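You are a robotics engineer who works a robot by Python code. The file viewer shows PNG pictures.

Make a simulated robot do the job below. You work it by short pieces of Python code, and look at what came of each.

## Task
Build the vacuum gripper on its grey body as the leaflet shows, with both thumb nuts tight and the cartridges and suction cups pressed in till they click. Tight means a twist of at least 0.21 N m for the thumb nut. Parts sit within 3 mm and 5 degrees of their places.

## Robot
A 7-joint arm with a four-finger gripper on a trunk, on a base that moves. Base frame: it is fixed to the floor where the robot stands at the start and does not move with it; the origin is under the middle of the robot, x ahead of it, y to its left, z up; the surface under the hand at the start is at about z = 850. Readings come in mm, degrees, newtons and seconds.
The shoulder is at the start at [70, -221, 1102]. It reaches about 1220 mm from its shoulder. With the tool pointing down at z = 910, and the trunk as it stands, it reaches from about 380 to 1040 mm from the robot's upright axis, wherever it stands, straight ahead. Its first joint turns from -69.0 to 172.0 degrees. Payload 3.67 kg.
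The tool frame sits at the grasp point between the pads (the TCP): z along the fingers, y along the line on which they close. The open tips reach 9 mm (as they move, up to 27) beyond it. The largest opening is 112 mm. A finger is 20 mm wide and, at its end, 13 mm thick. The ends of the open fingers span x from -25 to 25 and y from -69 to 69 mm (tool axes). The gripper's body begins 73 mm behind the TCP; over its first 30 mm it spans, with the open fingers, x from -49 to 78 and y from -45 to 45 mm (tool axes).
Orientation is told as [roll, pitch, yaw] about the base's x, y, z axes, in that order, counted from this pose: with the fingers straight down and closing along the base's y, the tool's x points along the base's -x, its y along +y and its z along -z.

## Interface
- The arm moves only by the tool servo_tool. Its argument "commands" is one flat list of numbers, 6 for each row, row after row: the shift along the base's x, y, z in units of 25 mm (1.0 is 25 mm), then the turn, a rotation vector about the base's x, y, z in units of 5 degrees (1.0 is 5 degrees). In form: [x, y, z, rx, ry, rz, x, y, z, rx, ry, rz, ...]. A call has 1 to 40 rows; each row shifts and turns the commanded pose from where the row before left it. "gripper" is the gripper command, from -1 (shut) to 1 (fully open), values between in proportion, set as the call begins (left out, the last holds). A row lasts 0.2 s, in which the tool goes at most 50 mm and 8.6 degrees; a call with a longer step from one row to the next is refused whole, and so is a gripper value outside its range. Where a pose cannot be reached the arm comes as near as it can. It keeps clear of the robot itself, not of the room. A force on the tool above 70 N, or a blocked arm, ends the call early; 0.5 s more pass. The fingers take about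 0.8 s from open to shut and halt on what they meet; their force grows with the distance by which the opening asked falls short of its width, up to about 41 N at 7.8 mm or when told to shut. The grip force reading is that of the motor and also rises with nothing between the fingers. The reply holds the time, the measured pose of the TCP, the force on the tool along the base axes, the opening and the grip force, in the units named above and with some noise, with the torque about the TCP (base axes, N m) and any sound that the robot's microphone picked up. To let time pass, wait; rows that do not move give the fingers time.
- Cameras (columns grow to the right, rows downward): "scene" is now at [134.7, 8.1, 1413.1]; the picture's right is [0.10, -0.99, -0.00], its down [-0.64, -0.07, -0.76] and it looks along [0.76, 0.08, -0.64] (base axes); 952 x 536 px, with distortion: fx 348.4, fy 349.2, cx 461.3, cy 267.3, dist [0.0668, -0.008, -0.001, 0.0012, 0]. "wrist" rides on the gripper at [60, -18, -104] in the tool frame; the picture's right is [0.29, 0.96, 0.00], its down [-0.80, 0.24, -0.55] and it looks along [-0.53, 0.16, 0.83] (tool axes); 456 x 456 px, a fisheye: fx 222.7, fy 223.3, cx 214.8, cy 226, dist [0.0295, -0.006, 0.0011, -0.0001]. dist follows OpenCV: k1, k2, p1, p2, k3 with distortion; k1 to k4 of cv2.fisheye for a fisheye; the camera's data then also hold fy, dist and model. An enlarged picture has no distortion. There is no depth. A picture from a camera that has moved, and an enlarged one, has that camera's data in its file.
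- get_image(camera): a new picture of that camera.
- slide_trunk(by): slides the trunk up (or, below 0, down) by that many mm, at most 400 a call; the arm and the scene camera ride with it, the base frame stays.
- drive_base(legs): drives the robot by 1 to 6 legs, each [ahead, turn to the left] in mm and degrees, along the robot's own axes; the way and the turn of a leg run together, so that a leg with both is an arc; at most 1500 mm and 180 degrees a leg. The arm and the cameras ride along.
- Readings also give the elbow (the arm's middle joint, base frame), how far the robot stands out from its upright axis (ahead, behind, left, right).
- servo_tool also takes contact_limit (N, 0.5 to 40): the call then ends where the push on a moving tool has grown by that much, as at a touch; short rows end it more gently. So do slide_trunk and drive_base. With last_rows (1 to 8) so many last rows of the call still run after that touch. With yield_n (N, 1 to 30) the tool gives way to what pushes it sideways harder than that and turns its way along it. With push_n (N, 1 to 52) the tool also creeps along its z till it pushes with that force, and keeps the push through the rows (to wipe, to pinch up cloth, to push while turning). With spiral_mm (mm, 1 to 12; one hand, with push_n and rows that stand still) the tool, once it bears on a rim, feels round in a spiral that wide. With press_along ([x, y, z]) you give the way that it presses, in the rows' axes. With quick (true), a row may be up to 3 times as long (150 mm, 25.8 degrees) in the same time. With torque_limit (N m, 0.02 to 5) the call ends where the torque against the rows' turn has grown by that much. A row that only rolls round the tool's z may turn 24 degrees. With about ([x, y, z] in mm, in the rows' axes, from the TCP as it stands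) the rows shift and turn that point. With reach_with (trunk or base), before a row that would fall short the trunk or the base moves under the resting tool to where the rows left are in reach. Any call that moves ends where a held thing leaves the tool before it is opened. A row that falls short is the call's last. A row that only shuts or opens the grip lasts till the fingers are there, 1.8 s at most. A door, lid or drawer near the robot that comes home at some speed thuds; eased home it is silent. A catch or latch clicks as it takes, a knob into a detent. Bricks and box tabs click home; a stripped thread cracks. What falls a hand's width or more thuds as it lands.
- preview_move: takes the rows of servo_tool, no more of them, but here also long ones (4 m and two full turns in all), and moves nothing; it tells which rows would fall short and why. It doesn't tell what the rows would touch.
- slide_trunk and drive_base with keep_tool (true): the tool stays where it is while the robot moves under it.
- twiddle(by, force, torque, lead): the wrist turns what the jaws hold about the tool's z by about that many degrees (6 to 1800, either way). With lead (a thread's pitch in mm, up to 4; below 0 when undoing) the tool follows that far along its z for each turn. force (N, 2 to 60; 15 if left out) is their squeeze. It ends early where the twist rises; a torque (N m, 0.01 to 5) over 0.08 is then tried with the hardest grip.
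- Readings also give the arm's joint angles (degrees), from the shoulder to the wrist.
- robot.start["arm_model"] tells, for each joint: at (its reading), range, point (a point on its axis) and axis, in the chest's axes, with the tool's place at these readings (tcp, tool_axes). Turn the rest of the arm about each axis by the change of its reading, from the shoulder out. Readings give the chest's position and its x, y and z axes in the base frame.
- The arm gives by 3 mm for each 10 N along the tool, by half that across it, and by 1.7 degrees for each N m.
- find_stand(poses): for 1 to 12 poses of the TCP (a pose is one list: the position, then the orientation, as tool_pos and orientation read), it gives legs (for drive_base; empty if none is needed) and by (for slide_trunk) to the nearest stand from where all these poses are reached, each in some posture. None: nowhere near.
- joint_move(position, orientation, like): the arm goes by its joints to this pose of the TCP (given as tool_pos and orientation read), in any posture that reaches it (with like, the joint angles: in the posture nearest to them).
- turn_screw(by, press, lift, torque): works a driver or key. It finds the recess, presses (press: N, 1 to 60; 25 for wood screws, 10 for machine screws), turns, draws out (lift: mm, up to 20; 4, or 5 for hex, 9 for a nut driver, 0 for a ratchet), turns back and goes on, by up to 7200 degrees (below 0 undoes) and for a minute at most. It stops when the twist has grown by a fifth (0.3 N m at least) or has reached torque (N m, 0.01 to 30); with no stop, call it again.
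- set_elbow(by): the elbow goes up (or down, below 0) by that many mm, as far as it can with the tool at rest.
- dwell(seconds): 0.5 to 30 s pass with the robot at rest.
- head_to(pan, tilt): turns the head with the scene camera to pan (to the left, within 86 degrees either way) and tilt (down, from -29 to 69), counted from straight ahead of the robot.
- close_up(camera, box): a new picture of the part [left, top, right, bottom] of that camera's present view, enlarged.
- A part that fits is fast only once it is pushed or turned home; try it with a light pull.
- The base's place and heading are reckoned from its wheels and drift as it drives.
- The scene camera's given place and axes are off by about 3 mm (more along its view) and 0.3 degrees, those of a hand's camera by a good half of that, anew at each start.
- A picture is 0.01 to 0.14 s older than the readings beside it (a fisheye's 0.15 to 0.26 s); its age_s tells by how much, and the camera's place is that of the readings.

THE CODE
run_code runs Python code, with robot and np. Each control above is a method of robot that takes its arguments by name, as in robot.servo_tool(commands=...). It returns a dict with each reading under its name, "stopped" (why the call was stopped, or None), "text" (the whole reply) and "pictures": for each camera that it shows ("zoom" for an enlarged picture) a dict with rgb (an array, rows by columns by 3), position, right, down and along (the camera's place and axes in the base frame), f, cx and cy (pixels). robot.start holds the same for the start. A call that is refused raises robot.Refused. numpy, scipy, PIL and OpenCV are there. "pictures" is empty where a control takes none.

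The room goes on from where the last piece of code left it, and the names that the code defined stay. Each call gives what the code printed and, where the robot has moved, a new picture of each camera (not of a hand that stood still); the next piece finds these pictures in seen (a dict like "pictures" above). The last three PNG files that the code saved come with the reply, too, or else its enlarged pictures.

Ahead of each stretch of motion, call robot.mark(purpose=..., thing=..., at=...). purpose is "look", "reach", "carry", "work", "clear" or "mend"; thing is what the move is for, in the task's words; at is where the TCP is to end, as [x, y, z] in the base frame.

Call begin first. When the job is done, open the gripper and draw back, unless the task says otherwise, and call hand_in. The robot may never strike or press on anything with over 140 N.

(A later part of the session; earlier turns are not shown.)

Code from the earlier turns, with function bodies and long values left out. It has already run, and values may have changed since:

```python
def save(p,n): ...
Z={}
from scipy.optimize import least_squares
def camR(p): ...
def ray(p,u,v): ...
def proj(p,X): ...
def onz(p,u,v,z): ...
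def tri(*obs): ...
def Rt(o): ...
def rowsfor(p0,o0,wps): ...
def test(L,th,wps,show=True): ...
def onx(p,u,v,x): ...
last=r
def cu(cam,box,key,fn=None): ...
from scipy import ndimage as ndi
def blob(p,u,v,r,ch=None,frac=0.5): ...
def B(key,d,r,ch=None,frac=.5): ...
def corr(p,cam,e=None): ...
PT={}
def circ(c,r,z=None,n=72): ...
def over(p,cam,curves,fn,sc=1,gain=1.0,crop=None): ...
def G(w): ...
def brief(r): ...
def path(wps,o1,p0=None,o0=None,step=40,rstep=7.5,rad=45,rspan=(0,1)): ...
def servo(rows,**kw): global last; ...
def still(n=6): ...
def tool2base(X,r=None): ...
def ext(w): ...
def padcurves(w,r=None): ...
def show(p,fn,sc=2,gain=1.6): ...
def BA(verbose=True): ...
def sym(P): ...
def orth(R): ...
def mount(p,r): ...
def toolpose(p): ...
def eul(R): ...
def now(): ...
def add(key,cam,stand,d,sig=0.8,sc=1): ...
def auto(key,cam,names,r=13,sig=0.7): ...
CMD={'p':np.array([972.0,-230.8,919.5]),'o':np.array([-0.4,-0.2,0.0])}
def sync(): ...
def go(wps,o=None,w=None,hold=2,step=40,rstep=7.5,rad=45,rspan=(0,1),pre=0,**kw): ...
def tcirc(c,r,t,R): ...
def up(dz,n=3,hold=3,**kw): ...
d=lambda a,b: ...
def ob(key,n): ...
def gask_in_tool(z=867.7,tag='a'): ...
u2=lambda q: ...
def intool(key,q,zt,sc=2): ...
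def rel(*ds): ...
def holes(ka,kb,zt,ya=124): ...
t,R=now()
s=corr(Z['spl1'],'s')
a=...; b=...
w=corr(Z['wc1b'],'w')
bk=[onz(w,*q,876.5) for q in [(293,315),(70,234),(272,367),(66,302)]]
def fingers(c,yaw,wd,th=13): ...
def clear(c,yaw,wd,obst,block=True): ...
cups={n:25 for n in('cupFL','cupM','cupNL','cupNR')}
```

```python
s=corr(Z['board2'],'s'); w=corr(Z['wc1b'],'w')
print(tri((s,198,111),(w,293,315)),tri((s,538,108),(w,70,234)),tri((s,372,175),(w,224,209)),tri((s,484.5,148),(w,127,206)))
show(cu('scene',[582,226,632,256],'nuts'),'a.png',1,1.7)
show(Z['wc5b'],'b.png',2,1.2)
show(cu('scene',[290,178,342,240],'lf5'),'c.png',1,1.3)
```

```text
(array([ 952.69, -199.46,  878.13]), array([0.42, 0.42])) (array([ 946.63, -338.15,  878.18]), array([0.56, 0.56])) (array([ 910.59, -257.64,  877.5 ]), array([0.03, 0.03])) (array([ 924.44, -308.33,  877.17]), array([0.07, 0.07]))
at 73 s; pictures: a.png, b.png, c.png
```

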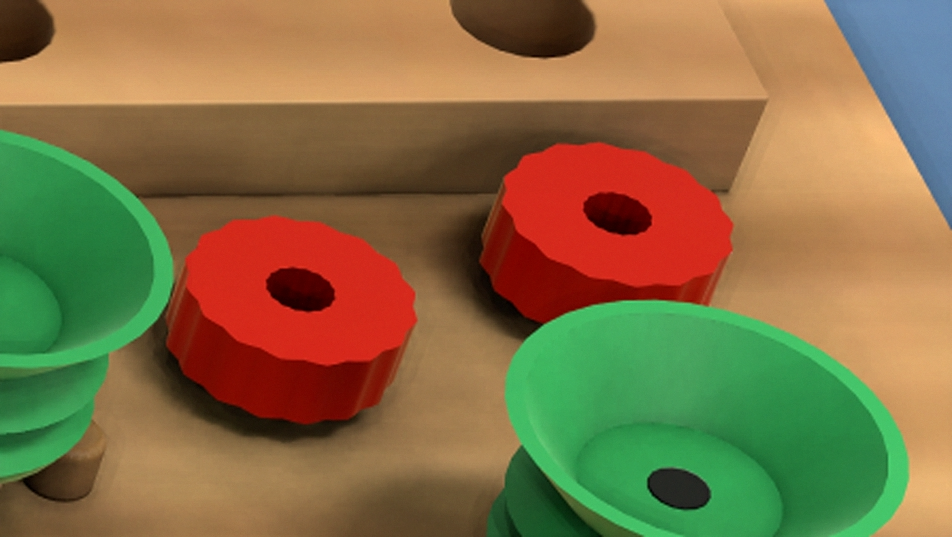

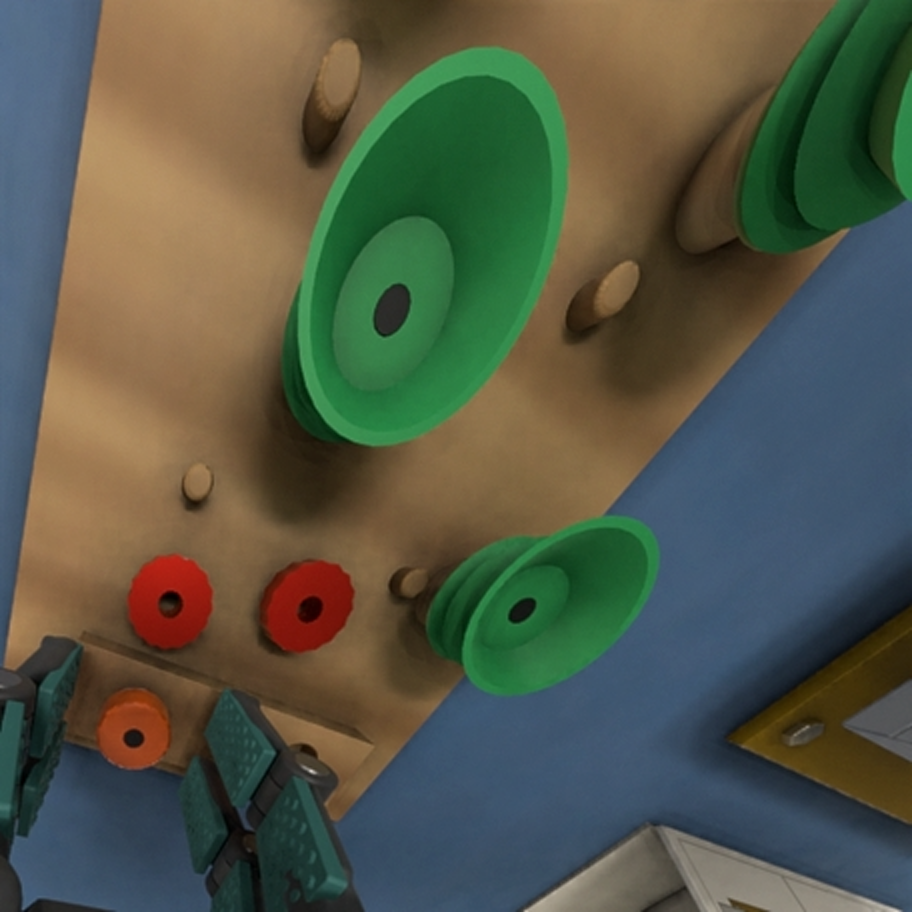

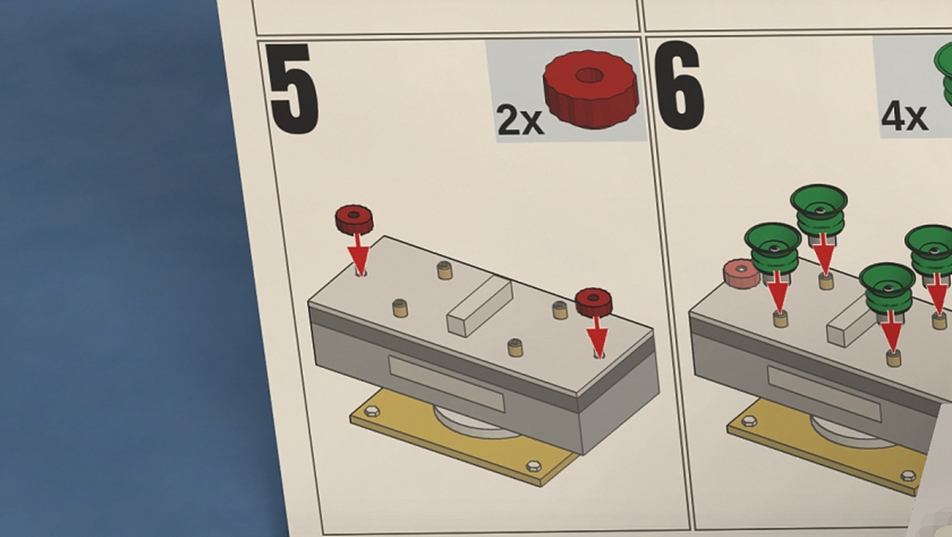

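```python
robot.mark(purpose='clear',thing='plate',at=[830,100,1040])
r=up(-2,n=1,hold=2)
r=servo(np.zeros((1,6)),gripper=G(37))
CMD['p']=np.array([830.2,100.3,(r['tool_pos'][2]+now()[0][2])/2]); CMD['o']=np.array([0.1,0,-2.7])
n=PT['nutL']=np.array([911.0,-258.2,877.0]); PT['nutR']=np.array([924.6,-308.7,877.0])
robot.mark(purpose='reach',thing='thumb nut',at=[n[0],n[1],890.5])
go([[830.2,100.3,1050],[n[0],n[1],1030],[n[0],n[1],938]],[0,0,88],rad=50,rspan=(0.12,0.88),hold=3)
t,R=now(); print(t,eul(R))
p=cu('wrist',[110,80,330,300],'wn1'); show(p,'a.png',2,1.3)
show(cu('scene',[550,170,660,270],'sn1'),'b.png',1,1.6)
```

```text
clock: 73.6 | tool_pos: [831.5, 100.2, 986.8] | orientation: [0.2, 0.0, -2.7] | force: [1.8, 1.5, -1.0] | mean force: [-0.38, 0.88, -1.2] | wrist_torque: [-0.25, 0.24, 0.08] | grip_width: 17.9 | gripper_force: 40.9 | joint angles: [165.2, 35.1, 5.5, 129.6, -50.1, -48.5, 71.9] | elbow: [669.5, -242.3, 1508.2] | joints allow a turn about the tool's z of: [180.0, -260.0]
clock: 74.6 | tool_pos: [831.3, 99.8, 986.5] | orientation: [0.3, 0.0, -2.7] | force: [-0.1, 0.1, -0.9] | mean force: [-0.24, 0.33, -1.26] | wrist_torque: [-0.01, 0.01, -0.02] | grip_width: 37.0 | gripper_force: 0.1 | joint angles: [165.3, 35.0, 5.4, 129.7, -50.0, -48.4, 71.8] | elbow: [671.9, -243.9, 1508.8] | joints allow a turn about the tool's z of: [180.0, -260.0]
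clock: 79.6 | tool_pos: [910.6, -260.7, 936.0] | orientation: [-0.1, -0.1, 87.8] | force: [0.1, -0.3, -0.6] | mean force: [0.34, 0.2, -0.04] | wrist_torque: [-0.02, -0.02, -0.01] | grip_width: 37.0 | gripper_force: 0.2 | joint angles: [113.0, 110.0, 80.6, 121.3, -90.6, -104.4, -41.3] | elbow: [562.6, -568.9, 1039.9] | joints allow a turn about the tool's z of: [210.0, -130.0]
[ 911.92 -259.44  937.38] [-0.37 -0.09 87.85]
at 80 s; pictures: scene, wrist, a.png, b.png
```

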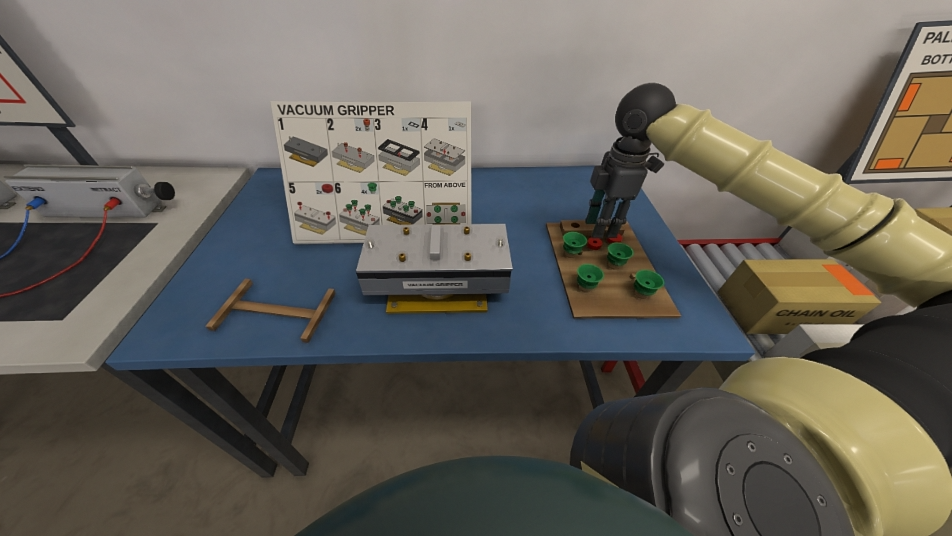

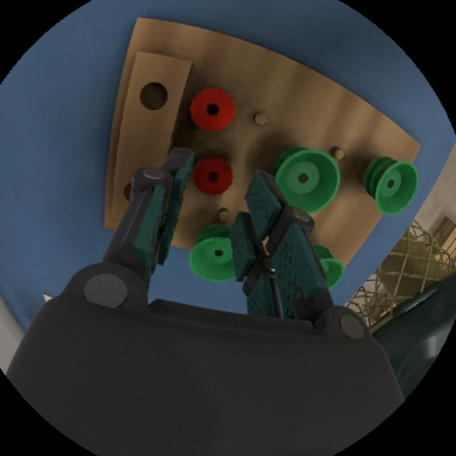

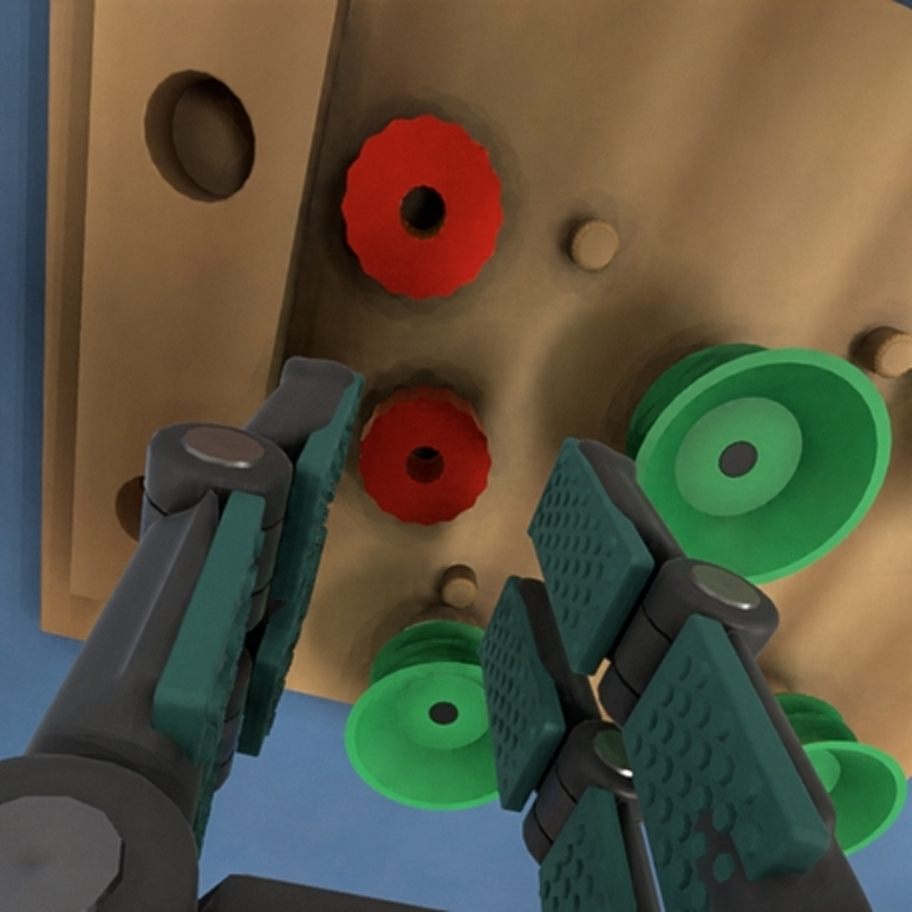

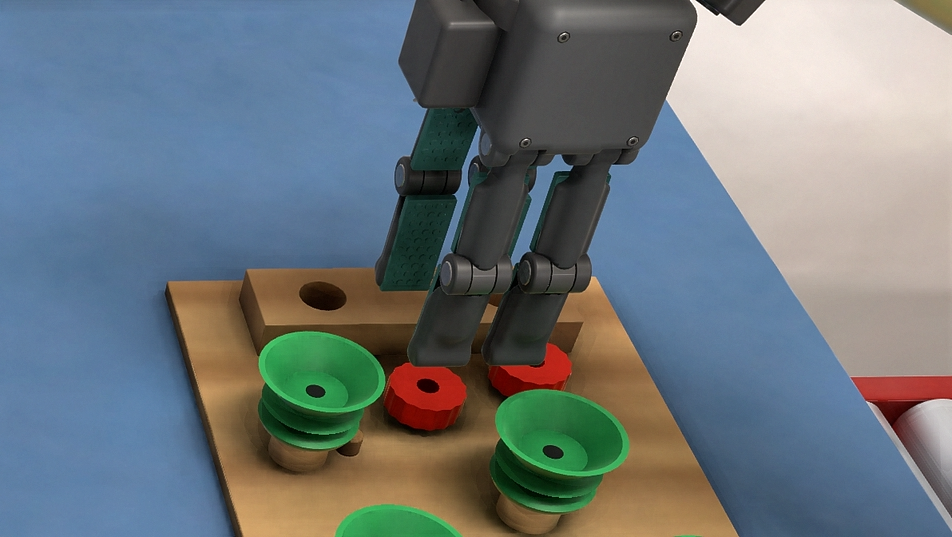

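```python
print(last['text'])
t,R=now(); p=Z['wn1']
for nme,q,z in [('nutL',(425,465),877),('nutR',(423,211.5),877),('cupM',(738,458.5),894.6),('cupFL',(443.5,713),894.6)]:
    X=intool('wn1',q,t[2]-z); print(nme,X,t+R@X,t+R@X-PT[nme])
s=corr(Z['sn1'],'s'); print(onz(s,427.5,386,877),onz(s,315,391,894.6),onz(s,553,452,894.6))
print(Z['sn1']['position'],np.round(Z['sn1']['along'],4).tolist(),Z['board2']['position'],np.round(Z['board2']['along'],4).tolist())
```

```text
clock: 79.6
tool_pos: [910.6, -260.7, 936.0]
orientation: [-0.1, -0.1, 87.8]
force: [0.1, -0.3, -0.6]
mean force: [0.34, 0.2, -0.04]
wrist_torque: [-0.02, -0.02, -0.01]
grip_width: 37.0
gripper_force: 0.2
joint angles: [113.0, 110.0, 80.6, 121.3, -90.6, -104.4, -41.3]
elbow: [562.6, -568.9, 1039.9]
joints allow a turn about the tool's z of: [210.0, -130.0]
trunk travel left (down, up): [-552.0, 288.0]
robot x, y, heading: [198.5, 59.2, 34.8]
stands out: [454.0, 280.0, 300.0, 799.0]
chest position: [202.7, 57.5, 1102.9]
chest axes: [[0.8227, 0.5685, -0.0001], [-0.5685, 0.8226, 0.0046], [0.0027, -0.0037, 1.0]]
head pan, tilt: [-37.9, 45.0]
nutL [-1.5   0.06 60.38] [ 912.31 -257.85  877.  ] [1.31 0.35 0.  ]
nutR [ 48.76 -15.31  60.38] [ 925.78 -308.66  877.03] [1.18 0.04 0.03]
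cupM [25.55 61.2  42.78] [ 850.08 -282.62  894.17] [ 0.38  0.88 -0.33]
cupFL [-59.55  22.52  42.78] [ 891.92 -199.03  894.55] [0.72 1.27 0.05]
[ 910.71 -257.81  877.  ] [ 891.15 -199.93  894.6 ] [ 849.58 -283.    894.6 ]
[ 325.8   79.8 1407. ] [0.7039, -0.0381, -0.7093] [ 322.6   84.7 1407.7] [0.7055, -0.0404, -0.7075]
at 80 s; pictures: none, as the robot has not moved
```

```python
r=go(rel([1.3,1.6,-8],[1.3,1.6,-46.2]),[0.2,0,88],step=5,rad=4,hold=2,contact_limit=3)
t,R=now(); print(t,eul(R))
p=cu('wrist',[130,110,330,310],'wn2'); show(p,'a.png',2,1.3)
show(cu('scene',[560,190,650,270],'sn2'),'b.png',1,1.6)
q=proj(corr(p,'w'),PT['nutL']); print(q*2)
```

```text
clock: 83.4 | tool_pos: [912.1, -256.6, 892.3] | orientation: [-0.1, -0.1, 87.8] | force: [0.9, -0.1, 0.4] | mean force: [-0.16, -0.02, 0.1] | wrist_torque: [-0.01, 0.01, -0.02] | grip_width: 37.0 | gripper_force: 0.2 | joint angles: [111.2, 110.8, 76.4, 121.4, -93.3, -99.0, -41.9] | elbow: [553.7, -570.9, 1043.7] | joints allow a turn about the tool's z of: [210.0, -130.0]
[ 911.89 -257.03  891.93] [-0.23 -0.19 87.83]
[378.74 443.79]
at 83 s; pictures: scene, wrist, a.png, b.png
```

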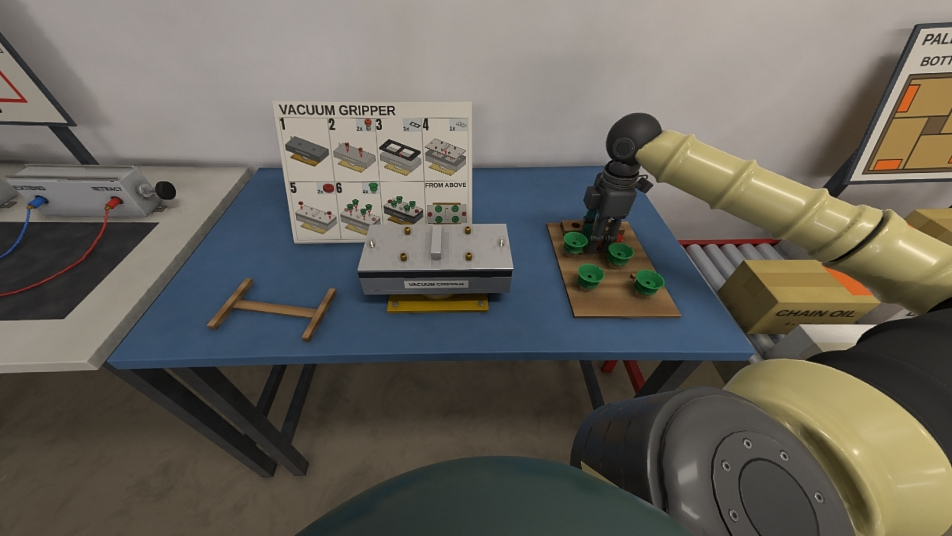

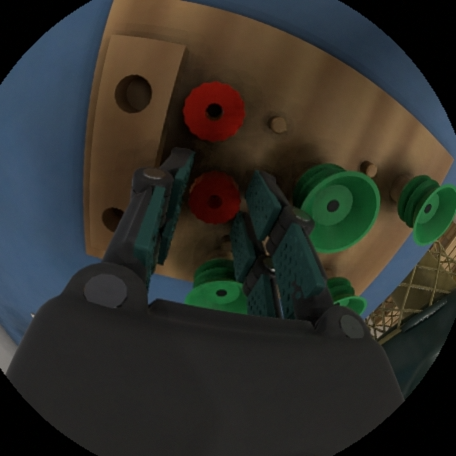

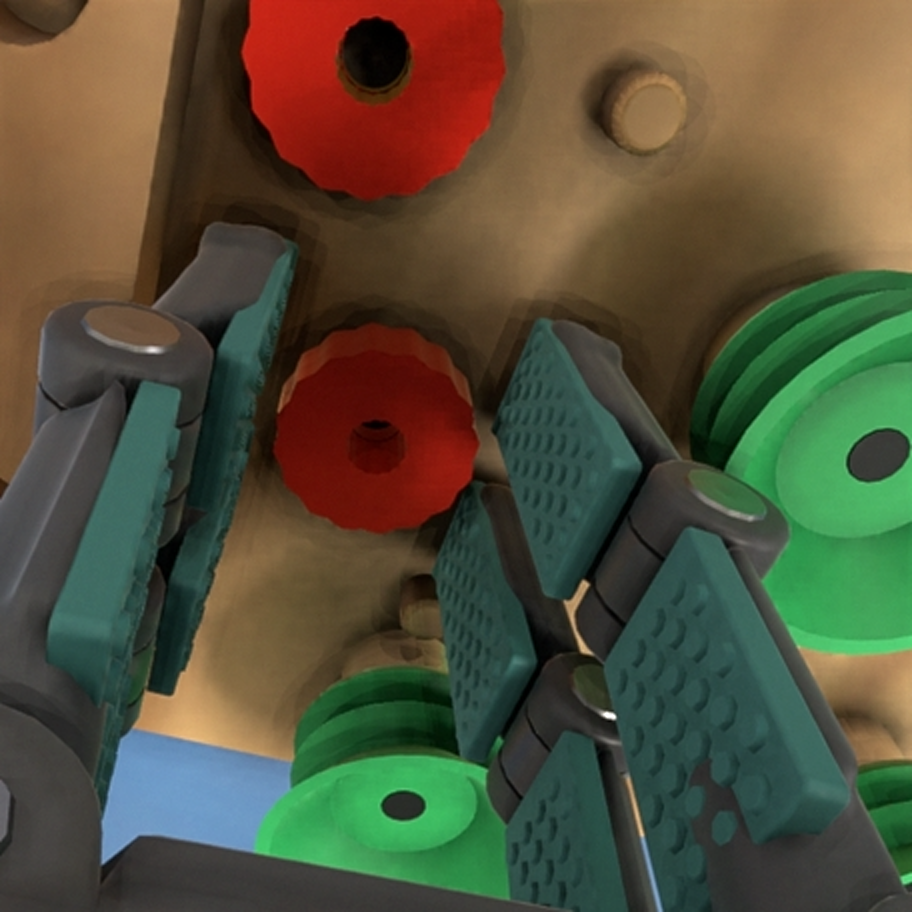

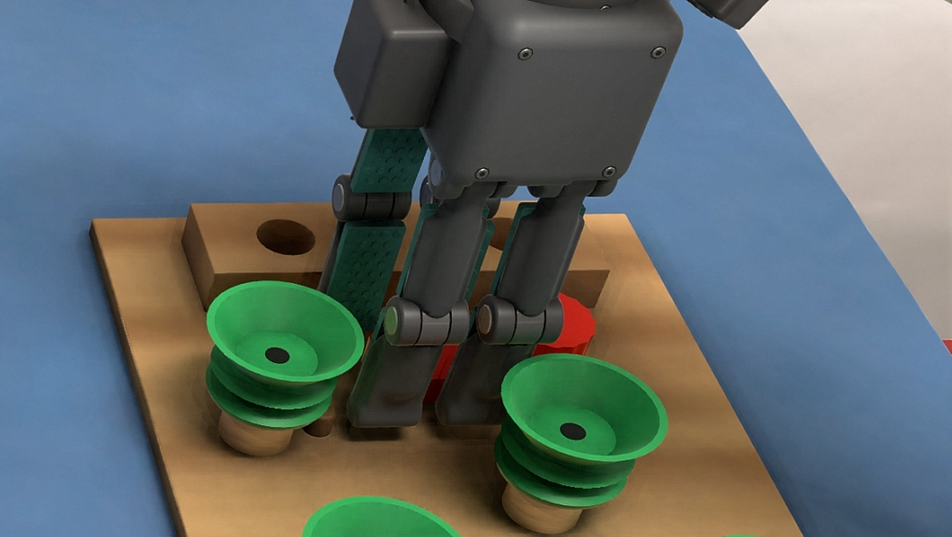

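```python
print(intool('wn2',(377,447),15))
r=go(rel([0,-0.5,-1.3]),w=0,hold=4)
assert 28<r['grip_width']<33
t,R=now(); print(t,eul(R)); zg=(t[2]+r['tool_pos'][2])/2
show(cu('wrist',[150,140,290,280],'wn3'),'c.png',2,1.6)
p0=CMD['p'].copy(); sL=np.array([835.6,224.2])
robot.mark(purpose='carry',thing='thumb nut',at=[sL[0],sL[1],1004])
r=go([[p0[0],p0[1],1050],[sL[0],sL[1],1050],[sL[0],sL[1],1012]],[0,0,88],rad=70,hold=3)
t,R=now(); print(t,eul(R))
show(cu('wrist',[150,130,290,270],'wn4'),'a.png',2,1.3)
show(cu('scene',[335,195,415,265],'sn4'),'b.png',1,1.3)
```

```text
[ 0.67  0.72 15.  ]
clock: 84.5 | tool_pos: [912.3, -257.4, 891.4] | orientation: [0.3, -0.1, 87.7] | force: [0.1, 0.4, 2.8] | mean force: [0.29, -0.55, 2.63] | wrist_torque: [-0.03, 0.0, -0.03] | grip_width: 30.8 | gripper_force: 41.3 | joint angles: [111.1, 110.7, 76.3, 121.0, -92.9, -99.1, -42.2] | elbow: [553.7, -570.9, 1043.7] | joints allow a turn about the tool's z of: [210.0, -130.0]
[ 910.85 -256.73  892.67] [ 0.23 -0.19 87.93]
clock: 89.6 | tool_pos: [834.4, 224.7, 1011.4] | orientation: [0.2, -0.1, 87.7] | force: [0.3, -0.1, -0.5] | mean force: [0.1, -0.22, -0.55] | wrist_torque: [0.01, -0.03, 0.01] | grip_width: 30.8 | gripper_force: 40.8 | joint angles: [109.0, 57.0, 82.8, 120.5, -76.5, -92.3, 10.0] | elbow: [867.2, -254.5, 1204.6] | joints allow a turn about the tool's z of: [160.0, -180.0]
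[ 836.84  226.07 1010.08] [ 0.17 -0.12 87.85]
at 90 s; pictures: scene, wrist, c.png, a.png, b.png
```

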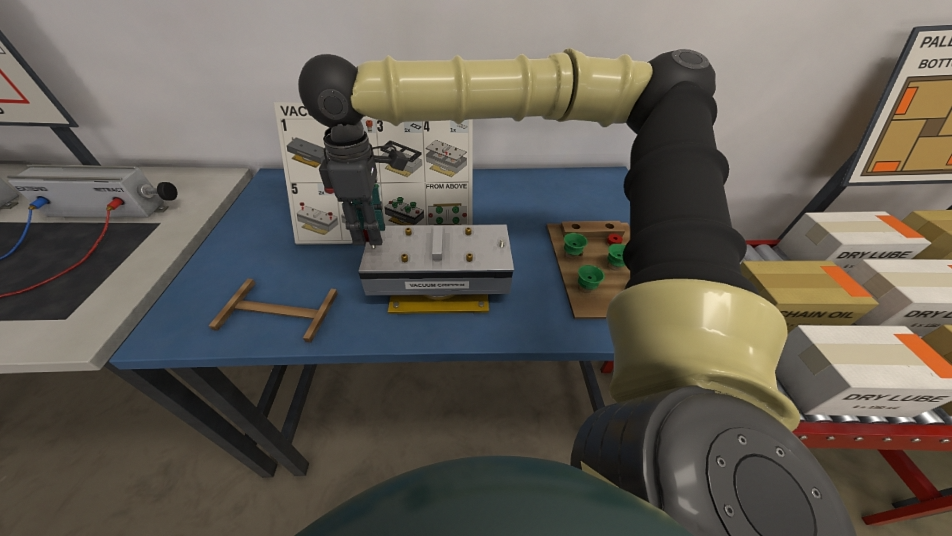

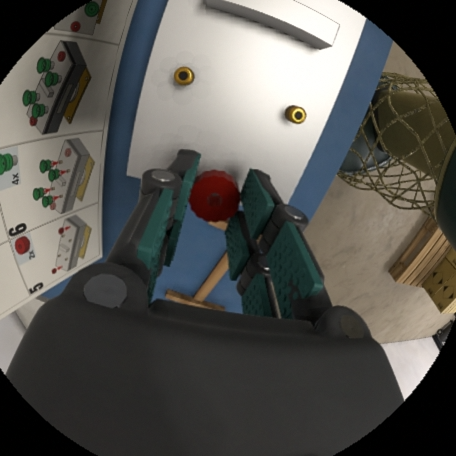

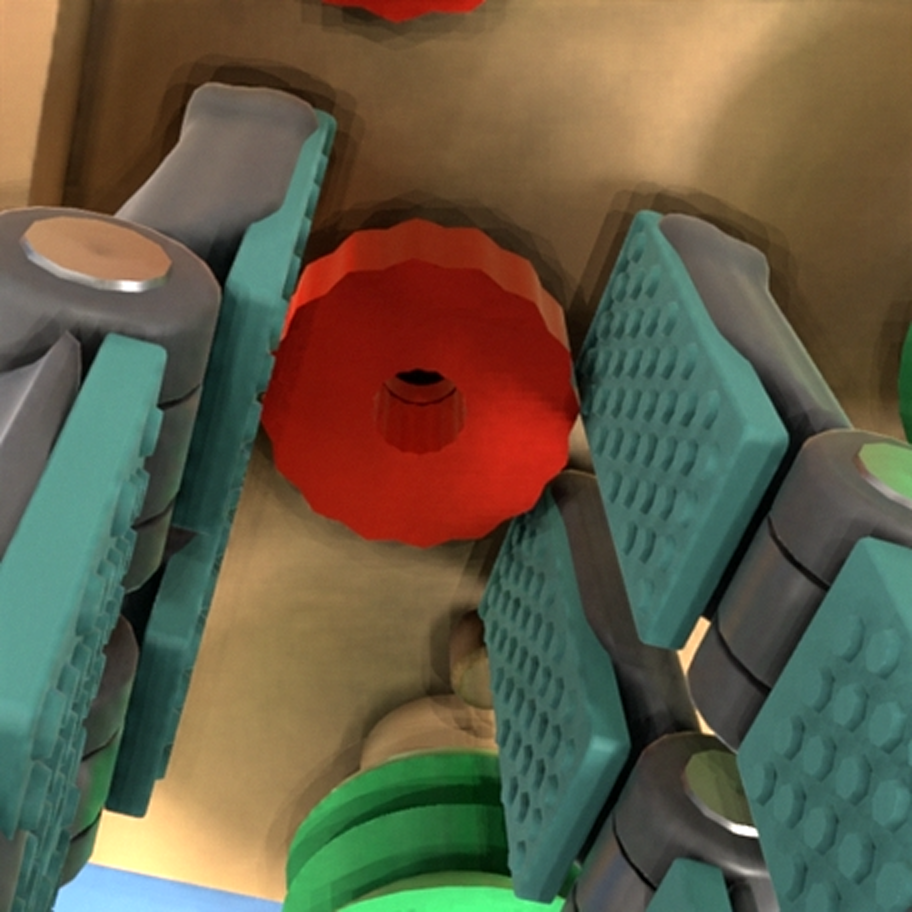

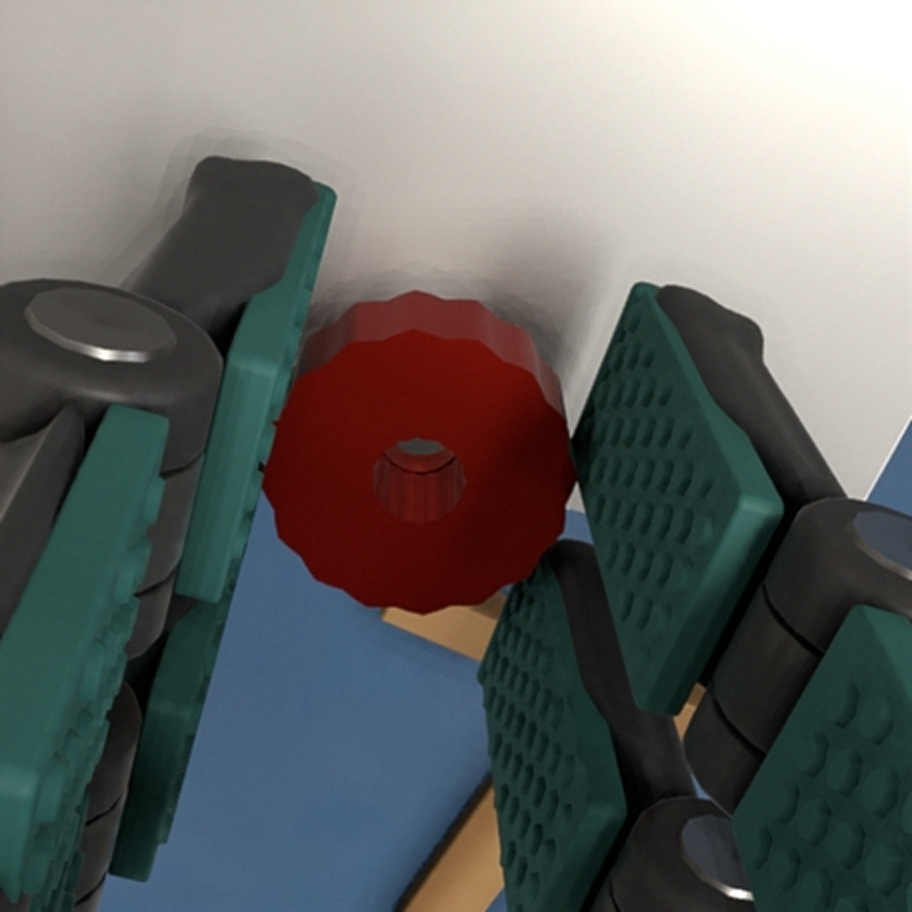

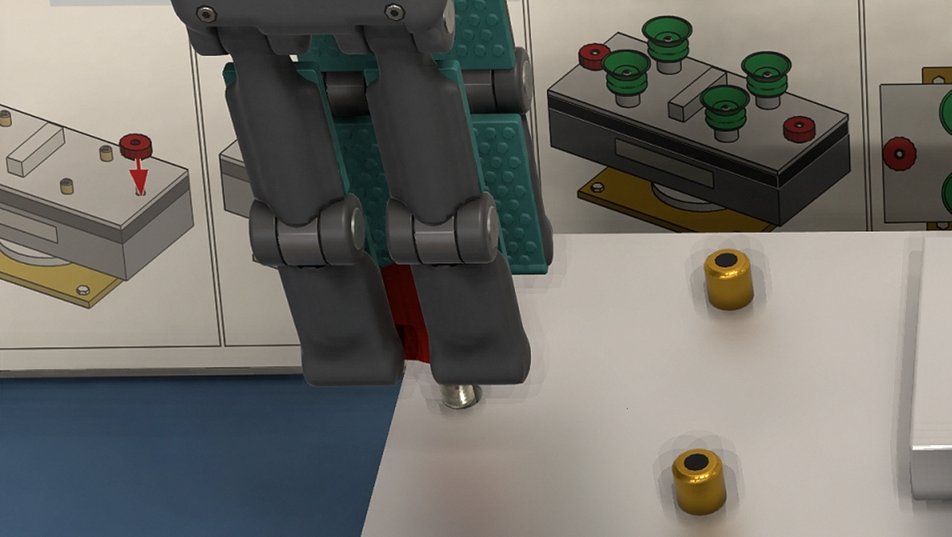

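```python
ZP=958.3; ZN=ZP+12.2
s=corr(Z['spl2'],'s')
NP={k:onz(s,*blob(Z['spl2'],*q,9,0),ZN+0.6) for k,q in dict(FL=(323,170),FR=(633,167),NL=(303,305),NR=(639,302)).items()}
stL,stR=onz(s,137,232,974),onz(s,807,226,974); print(NP,stL,stR)
p=cu('scene',[385,215,520,290],'sn5'); s=corr(p,'s')
NP2={k:onz(s,*blob(p,*proj(s,NP[k]),12,0),ZN) for k in NP}; print(NP2, proj(s,stR)); show(p,'b.png',1,1.3)
p=cu('wrist',[160,50,320,140],'wn5'); show(p,'a.png',2,1.2)
t,R=now()
for zt in (39.5,40.5,41.5):
    o={}
    for k in('FL','NL'):
        q=proj(corr(p,'w'),NP2[k]); 
        g=ndi.gaussian_filter(p['rgb'][...,0].astype(float),1.5); y0,x0=int(q[1])-10,int(q[0])-10; sub=g[y0:y0+21,x0:x0+21]; iy,ix=np.unravel_index(sub.argmin(),sub.shape)
        b_=blob(p,x0+ix,y0+iy,11,0); o[k]=intool('wn5',b_,zt,1)
    print(zt,o,np.linalg.norm(o['FL']-o['NL']),b_)
print('nut',intool('wn4',(419,481),14.5),intool('wn4',(418,470),14.5))
```

```text
{'FL': array([870.42, 157.73, 971.1 ]), 'FR': array([864.85,  37.96, 971.1 ]), 'NL': array([794.36, 161.17, 971.1 ]), 'NR': array([788.8 ,  41.48, 971.1 ])} [834.3  223.81 974.  ] [823.03 -23.56 974.  ]
{'FL': array([871.8 , 157.68, 970.5 ]), 'FR': array([866.23,  37.77, 970.5 ]), 'NL': array([795.78, 161.18, 970.5 ]), 'NR': array([790.21,  41.26, 970.5 ])} [826.02 181.23]
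39.5 {'FL': array([ 66.31, -39.23,  39.5 ]), 'NL': array([64.85, 37.26, 39.5 ])} 76.50406189764254 (349.75828729281767, 315.61377762430936)
40.5 {'FL': array([ 66.35, -39.38,  40.5 ]), 'NL': array([64.89, 37.64, 40.5 ])} 77.03548015011818 (349.75828729281767, 315.61377762430936)
41.5 {'FL': array([ 66.39, -39.53,  41.5 ]), 'NL': array([64.92, 38.03, 41.5 ])} 77.56689840259381 (349.75828729281767, 315.61377762430936)
nut [ 1.91  0.16 14.5 ] [ 3.05 -0.29 14.5 ]
at 90 s; pictures: b.png, a.png
```

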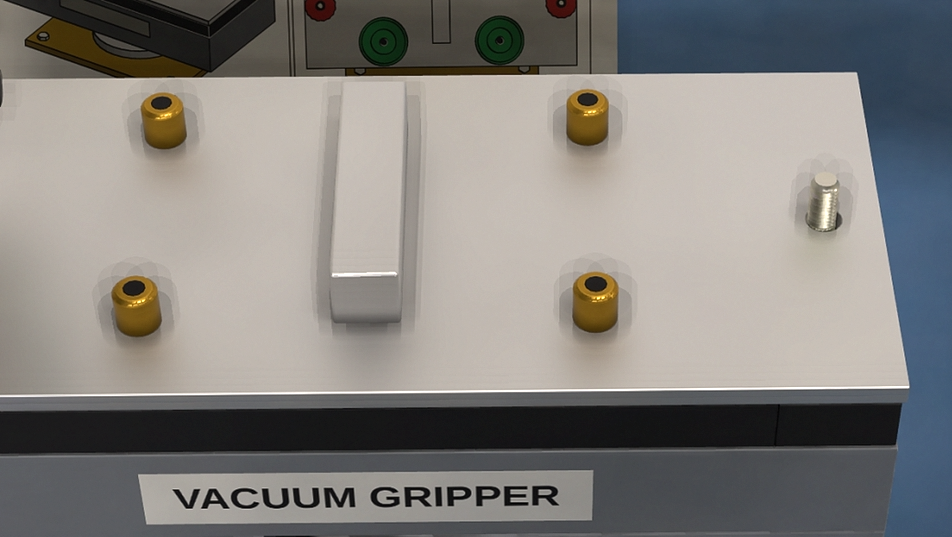

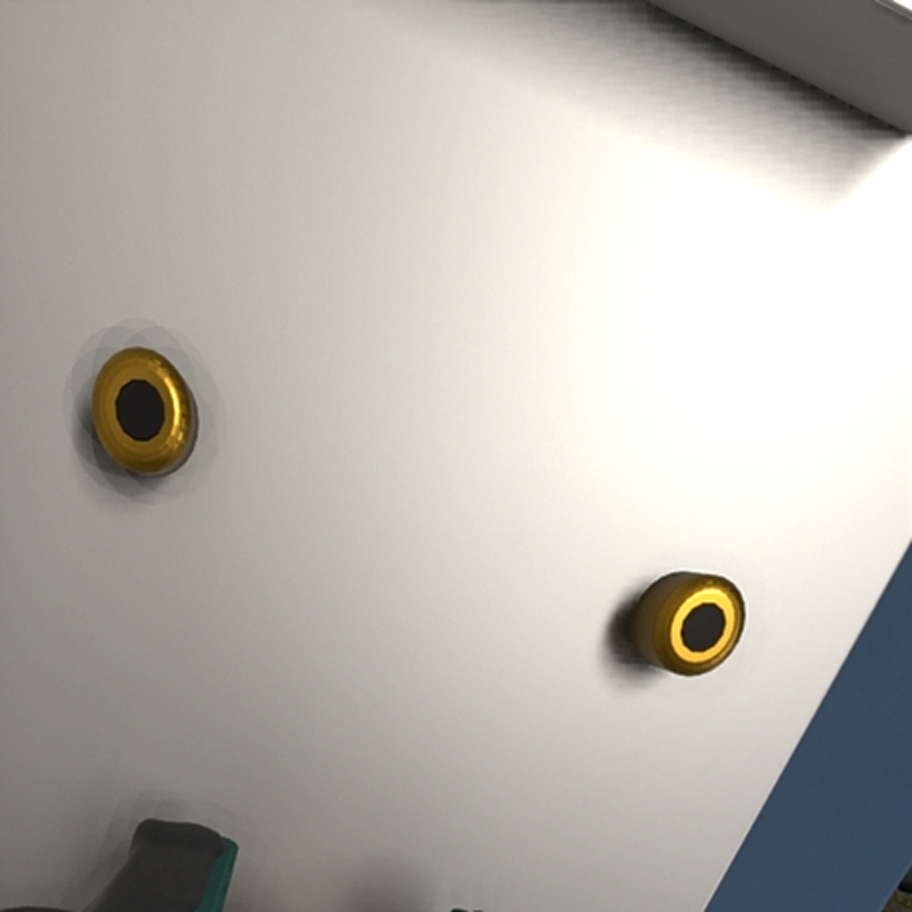

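```python
def fitcirc(key,pts,r,z0,sc=2,free_r=False):
    def res(x):
        P=np.array([intool(key,q,x[2] if not free_r else z0,sc)[:2] for q in pts]); return np.linalg.norm(P-x[:2],axis=1)-(x[2] if free_r else r)
    s=least_squares(res,[0,0,z0 if not free_r else r]); return s.x,np.abs(s.fun).max()
tips4=[(414,331),(473,338),(524,368),(561,413),(576,466),(528,579),(483,604),(425,614),(365,605),(314,579),(277,535),(262,482),(273,425),(304,376),(355,343)]
print(fitcirc('wn4',tips4,16,15),fitcirc('wn4',tips4,16,15,free_r=True))
tips2=[(374,351),(412,356),(445,375),(468,405),(479,440),(470,476),(450,506),(418,527),(381,533),(343,527),(308,510),(285,482),(275,447),(283,411),(303,379),(336,358)]
print(fitcirc('wn2',tips2,16,15),fitcirc('wn2',tips2,16,15,free_r=True))
print(intool('wn3',(421,411),15))
# stud in the tool frame from the nipples
a,b=NP['FL'][:2],NP['NL'][:2]; e=(b-a)/np.linalg.norm(b-a); nn=np.array([e[1],-e[0]]); v=np.array([835.0,224.0])-(a+b)/2
print(v@e,v@nn, (stL[:2]-(a+b)/2)@e,(stL[:2]-(a+b)/2)@nn)
s=corr(Z['sn5'],'s'); print(onz(s,825,179.5,974))
```

```text
(array([ 1.07,  0.49, 15.92]), np.float64(0.2498420436562867)) (array([ 1.52,  0.35, 15.88]), np.float64(0.24906589235562393))
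(array([-0.18,  0.94, 16.26]), np.float64(0.29325356841755124)) (array([ 0.45,  0.74, 15.83]), np.float64(0.2915927916514054))
[ 1.8   0.36 15.  ]
0.3065198215859173 64.59849156164991 0.9930712677651149 64.38026443551185
[823.76 -23.39 974.  ]
at 90 s; pictures: none, as the robot has not moved
```

```python
r=go(rel([2.0,0.1,-1.5],[2.0,0.1,-14]),step=2.5,rad=1,hold=0,contact_limit=3)
def nips(keys=('FL','NL'),box=[160,50,320,140],zt=None,key='wnip'):
    p=cu('wrist',box,key); t,R=now(); o={}
    zt=t[2]-ZN if zt is None else zt
    for k in keys:
        q=proj(corr(p,'w'),NP2[k])
        g=ndi.gaussian_filter(p['rgb'][...,0].astype(float),2); y0,x0=int(q[1])-12,int(q[0])-12; sub=g[y0:y0+25,x0:x0+25]; iy,ix=np.unravel_index(sub.argmin(),sub.shape)
        o[k]=intool(key,blob(p,x0+ix,y0+iy,14,0),zt,1)
    return o
o=nips(); print(o,(o['FL']+o['NL'])/2,np.linalg.norm(o['FL']-o['NL']))
show(cu('wrist',[150,130,290,270],'wn6'),'a.png',2,1.5)
```

```text
clock: 91.3 | tool_pos: [839.0, 224.7, 1005.6] | orientation: [0.2, -0.1, 87.7] | force: [0.1, -1.5, 0.9] | wrist_torque: [-0.02, 0.0, 0.02] | grip_width: 30.8 | gripper_force: 40.8 | joint angles: [108.9, 57.1, 82.8, 120.3, -76.7, -92.3, 9.7] | elbow: [864.7, -254.1, 1199.6] | joints allow a turn about the tool's z of: [160.0, -180.0] | stopped in row 6: the force on the tool changed by as much as was asked; the commanded pose now lies on the row's line, as far along as the tool got
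STOPPED stopped in row 6: the force on the tool changed by as much as was asked; the commanded pose now lies on the row's line, as far along as the tool got
sync [ 838.07  223.16 1005.49] [ 0.23 -0.11 87.81]
{'FL': array([ 64.51, -36.33,  34.99]), 'NL': array([63.14, 40.25, 34.99])} [63.82  1.96 34.99] 76.59165928821757
at 91 s; pictures: scene, wrist, a.png
```

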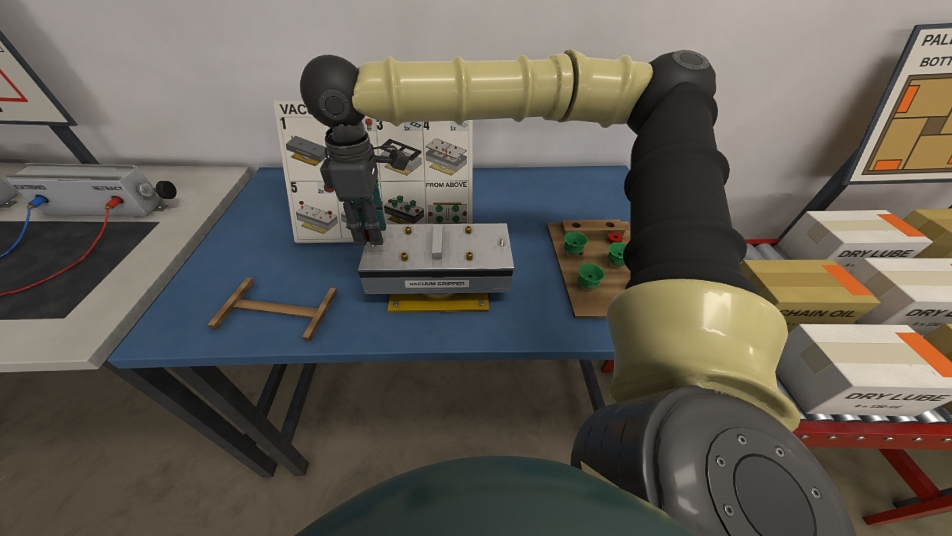

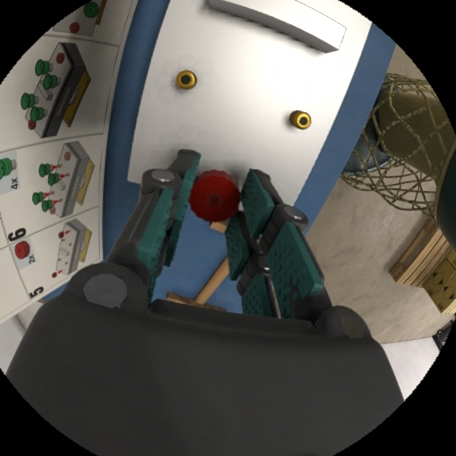

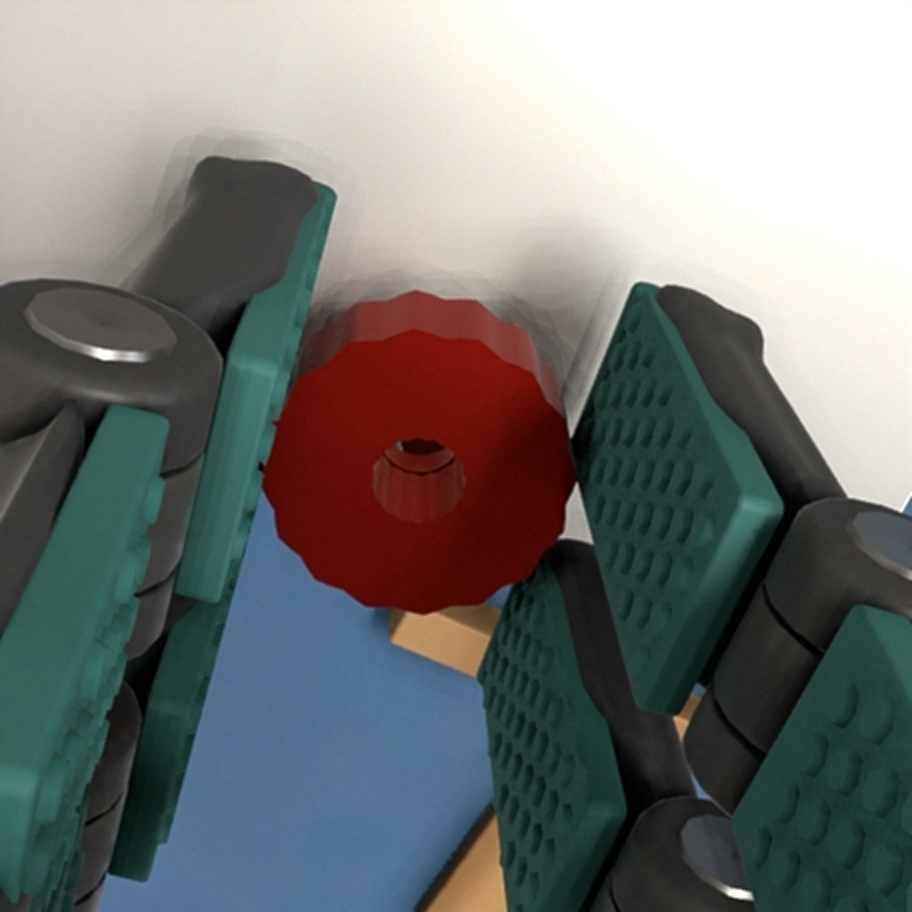

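```python
robot.mark(purpose='work',thing='thumb nut',at=[837.5,225.5,1003])
rows=np.zeros((6,6)); rows[:2,0]=-0.4/25; rows[:2,1]=0.95/25
r=servo(rows,push_n=4); sync()
o=nips(); print(o,(o['FL']+o['NL'])/2,np.linalg.norm(o['FL']-o['NL']))
show(cu('wrist',[150,130,290,270],'wn6'),'a.png',2,1.5)
```

```text
clock: 92.9 | tool_pos: [835.9, 225.3, 1000.4] | orientation: [0.2, -0.2, 87.7] | force: [-1.6, 1.7, -1.5] | mean force: [-0.55, 1.0, 0.07] | wrist_torque: [0.03, 0.07, -0.01] | grip_width: 30.8 | gripper_force: 40.9 | joint angles: [108.7, 57.0, 82.4, 120.6, -77.0, -91.7, 9.9] | elbow: [865.0, -255.7, 1197.0] | joints allow a turn about the tool's z of: [160.0, -180.0]
sync [ 837.05  225.77 1000.29] [ 0.25 -0.2  87.99]
{'FL': array([ 66.02, -37.62,  29.79]), 'NL': array([65.32, 38.63, 29.79])} [65.67  0.51 29.79] 76.24482522587574
at 93 s; pictures: scene, wrist, a.png
```

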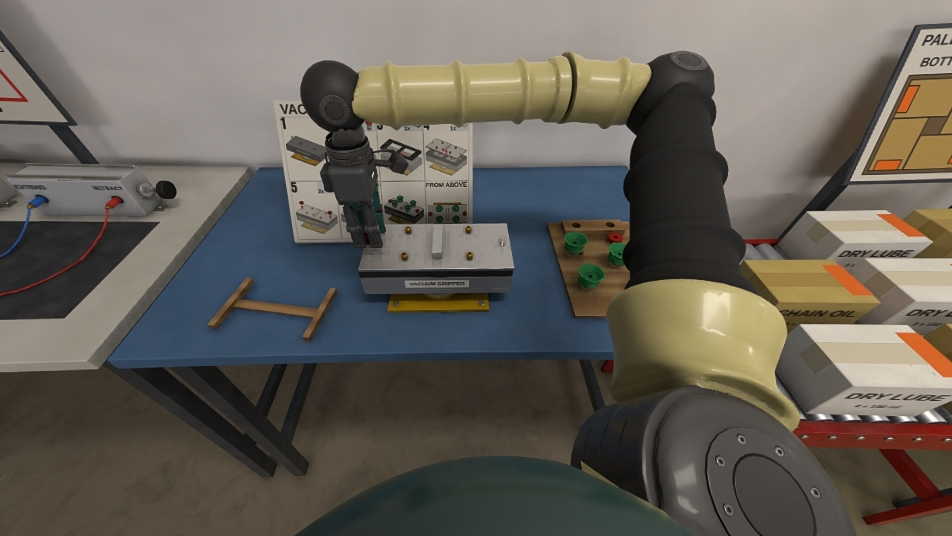

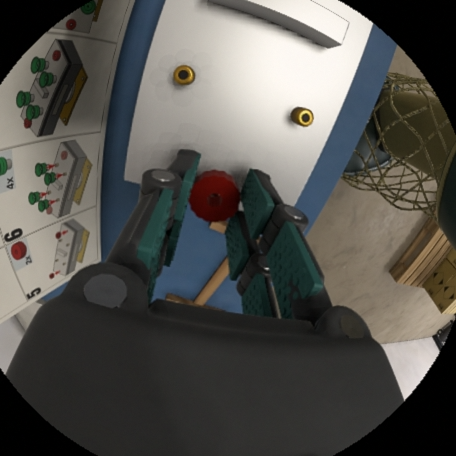

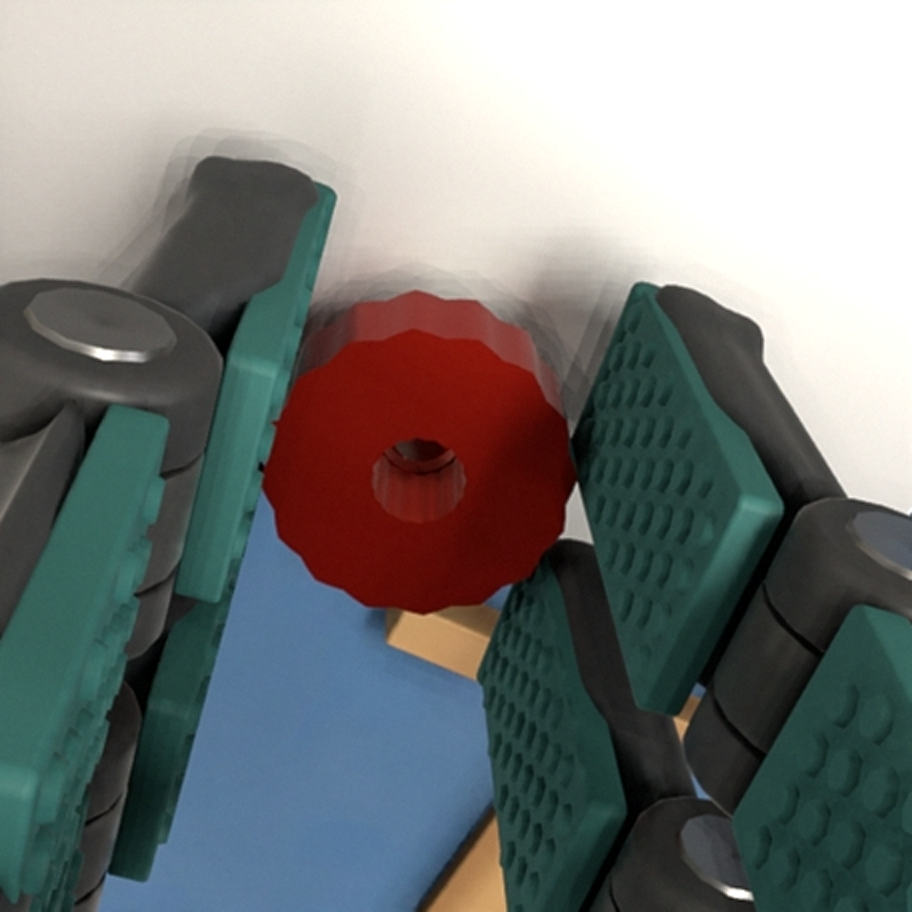

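```python
t,R=now(); ab=R@np.array([1.2,0.4,0]); ab[2]=0
rows=np.zeros((24,6)); rows[2:22,5]=-8/5
r=servo(rows,push_n=5,about=[float(x) for x in ab],torque_limit=0.3); sync()
show(cu('wrist',[150,130,290,270],'wn6'),'a.png',2,1.5)
show(cu('scene',[335,195,415,265],'sn4'),'b.png',1,1.3)
```

```text
clock: 97.9 | tool_pos: [836.0, 223.6, 995.7] | orientation: [0.0, 0.1, -71.9] | force: [0.2, -1.3, 3.3] | mean force: [0.39, -0.07, 5.46] | wrist_torque: [-0.03, -0.04, 0.02] | grip_width: 30.8 | gripper_force: 40.5 | joint angles: [125.3, 54.2, 61.7, 120.9, -72.2, -81.2, 166.9] | elbow: [844.9, -256.7, 1280.4] | joints allow a turn about the tool's z of: [90.0, -340.0]
sync [835.28 223.47 994.07] [ -0.17  -0.02 -71.9 ]
at 98 s; pictures: scene, wrist, a.png, b.png
```

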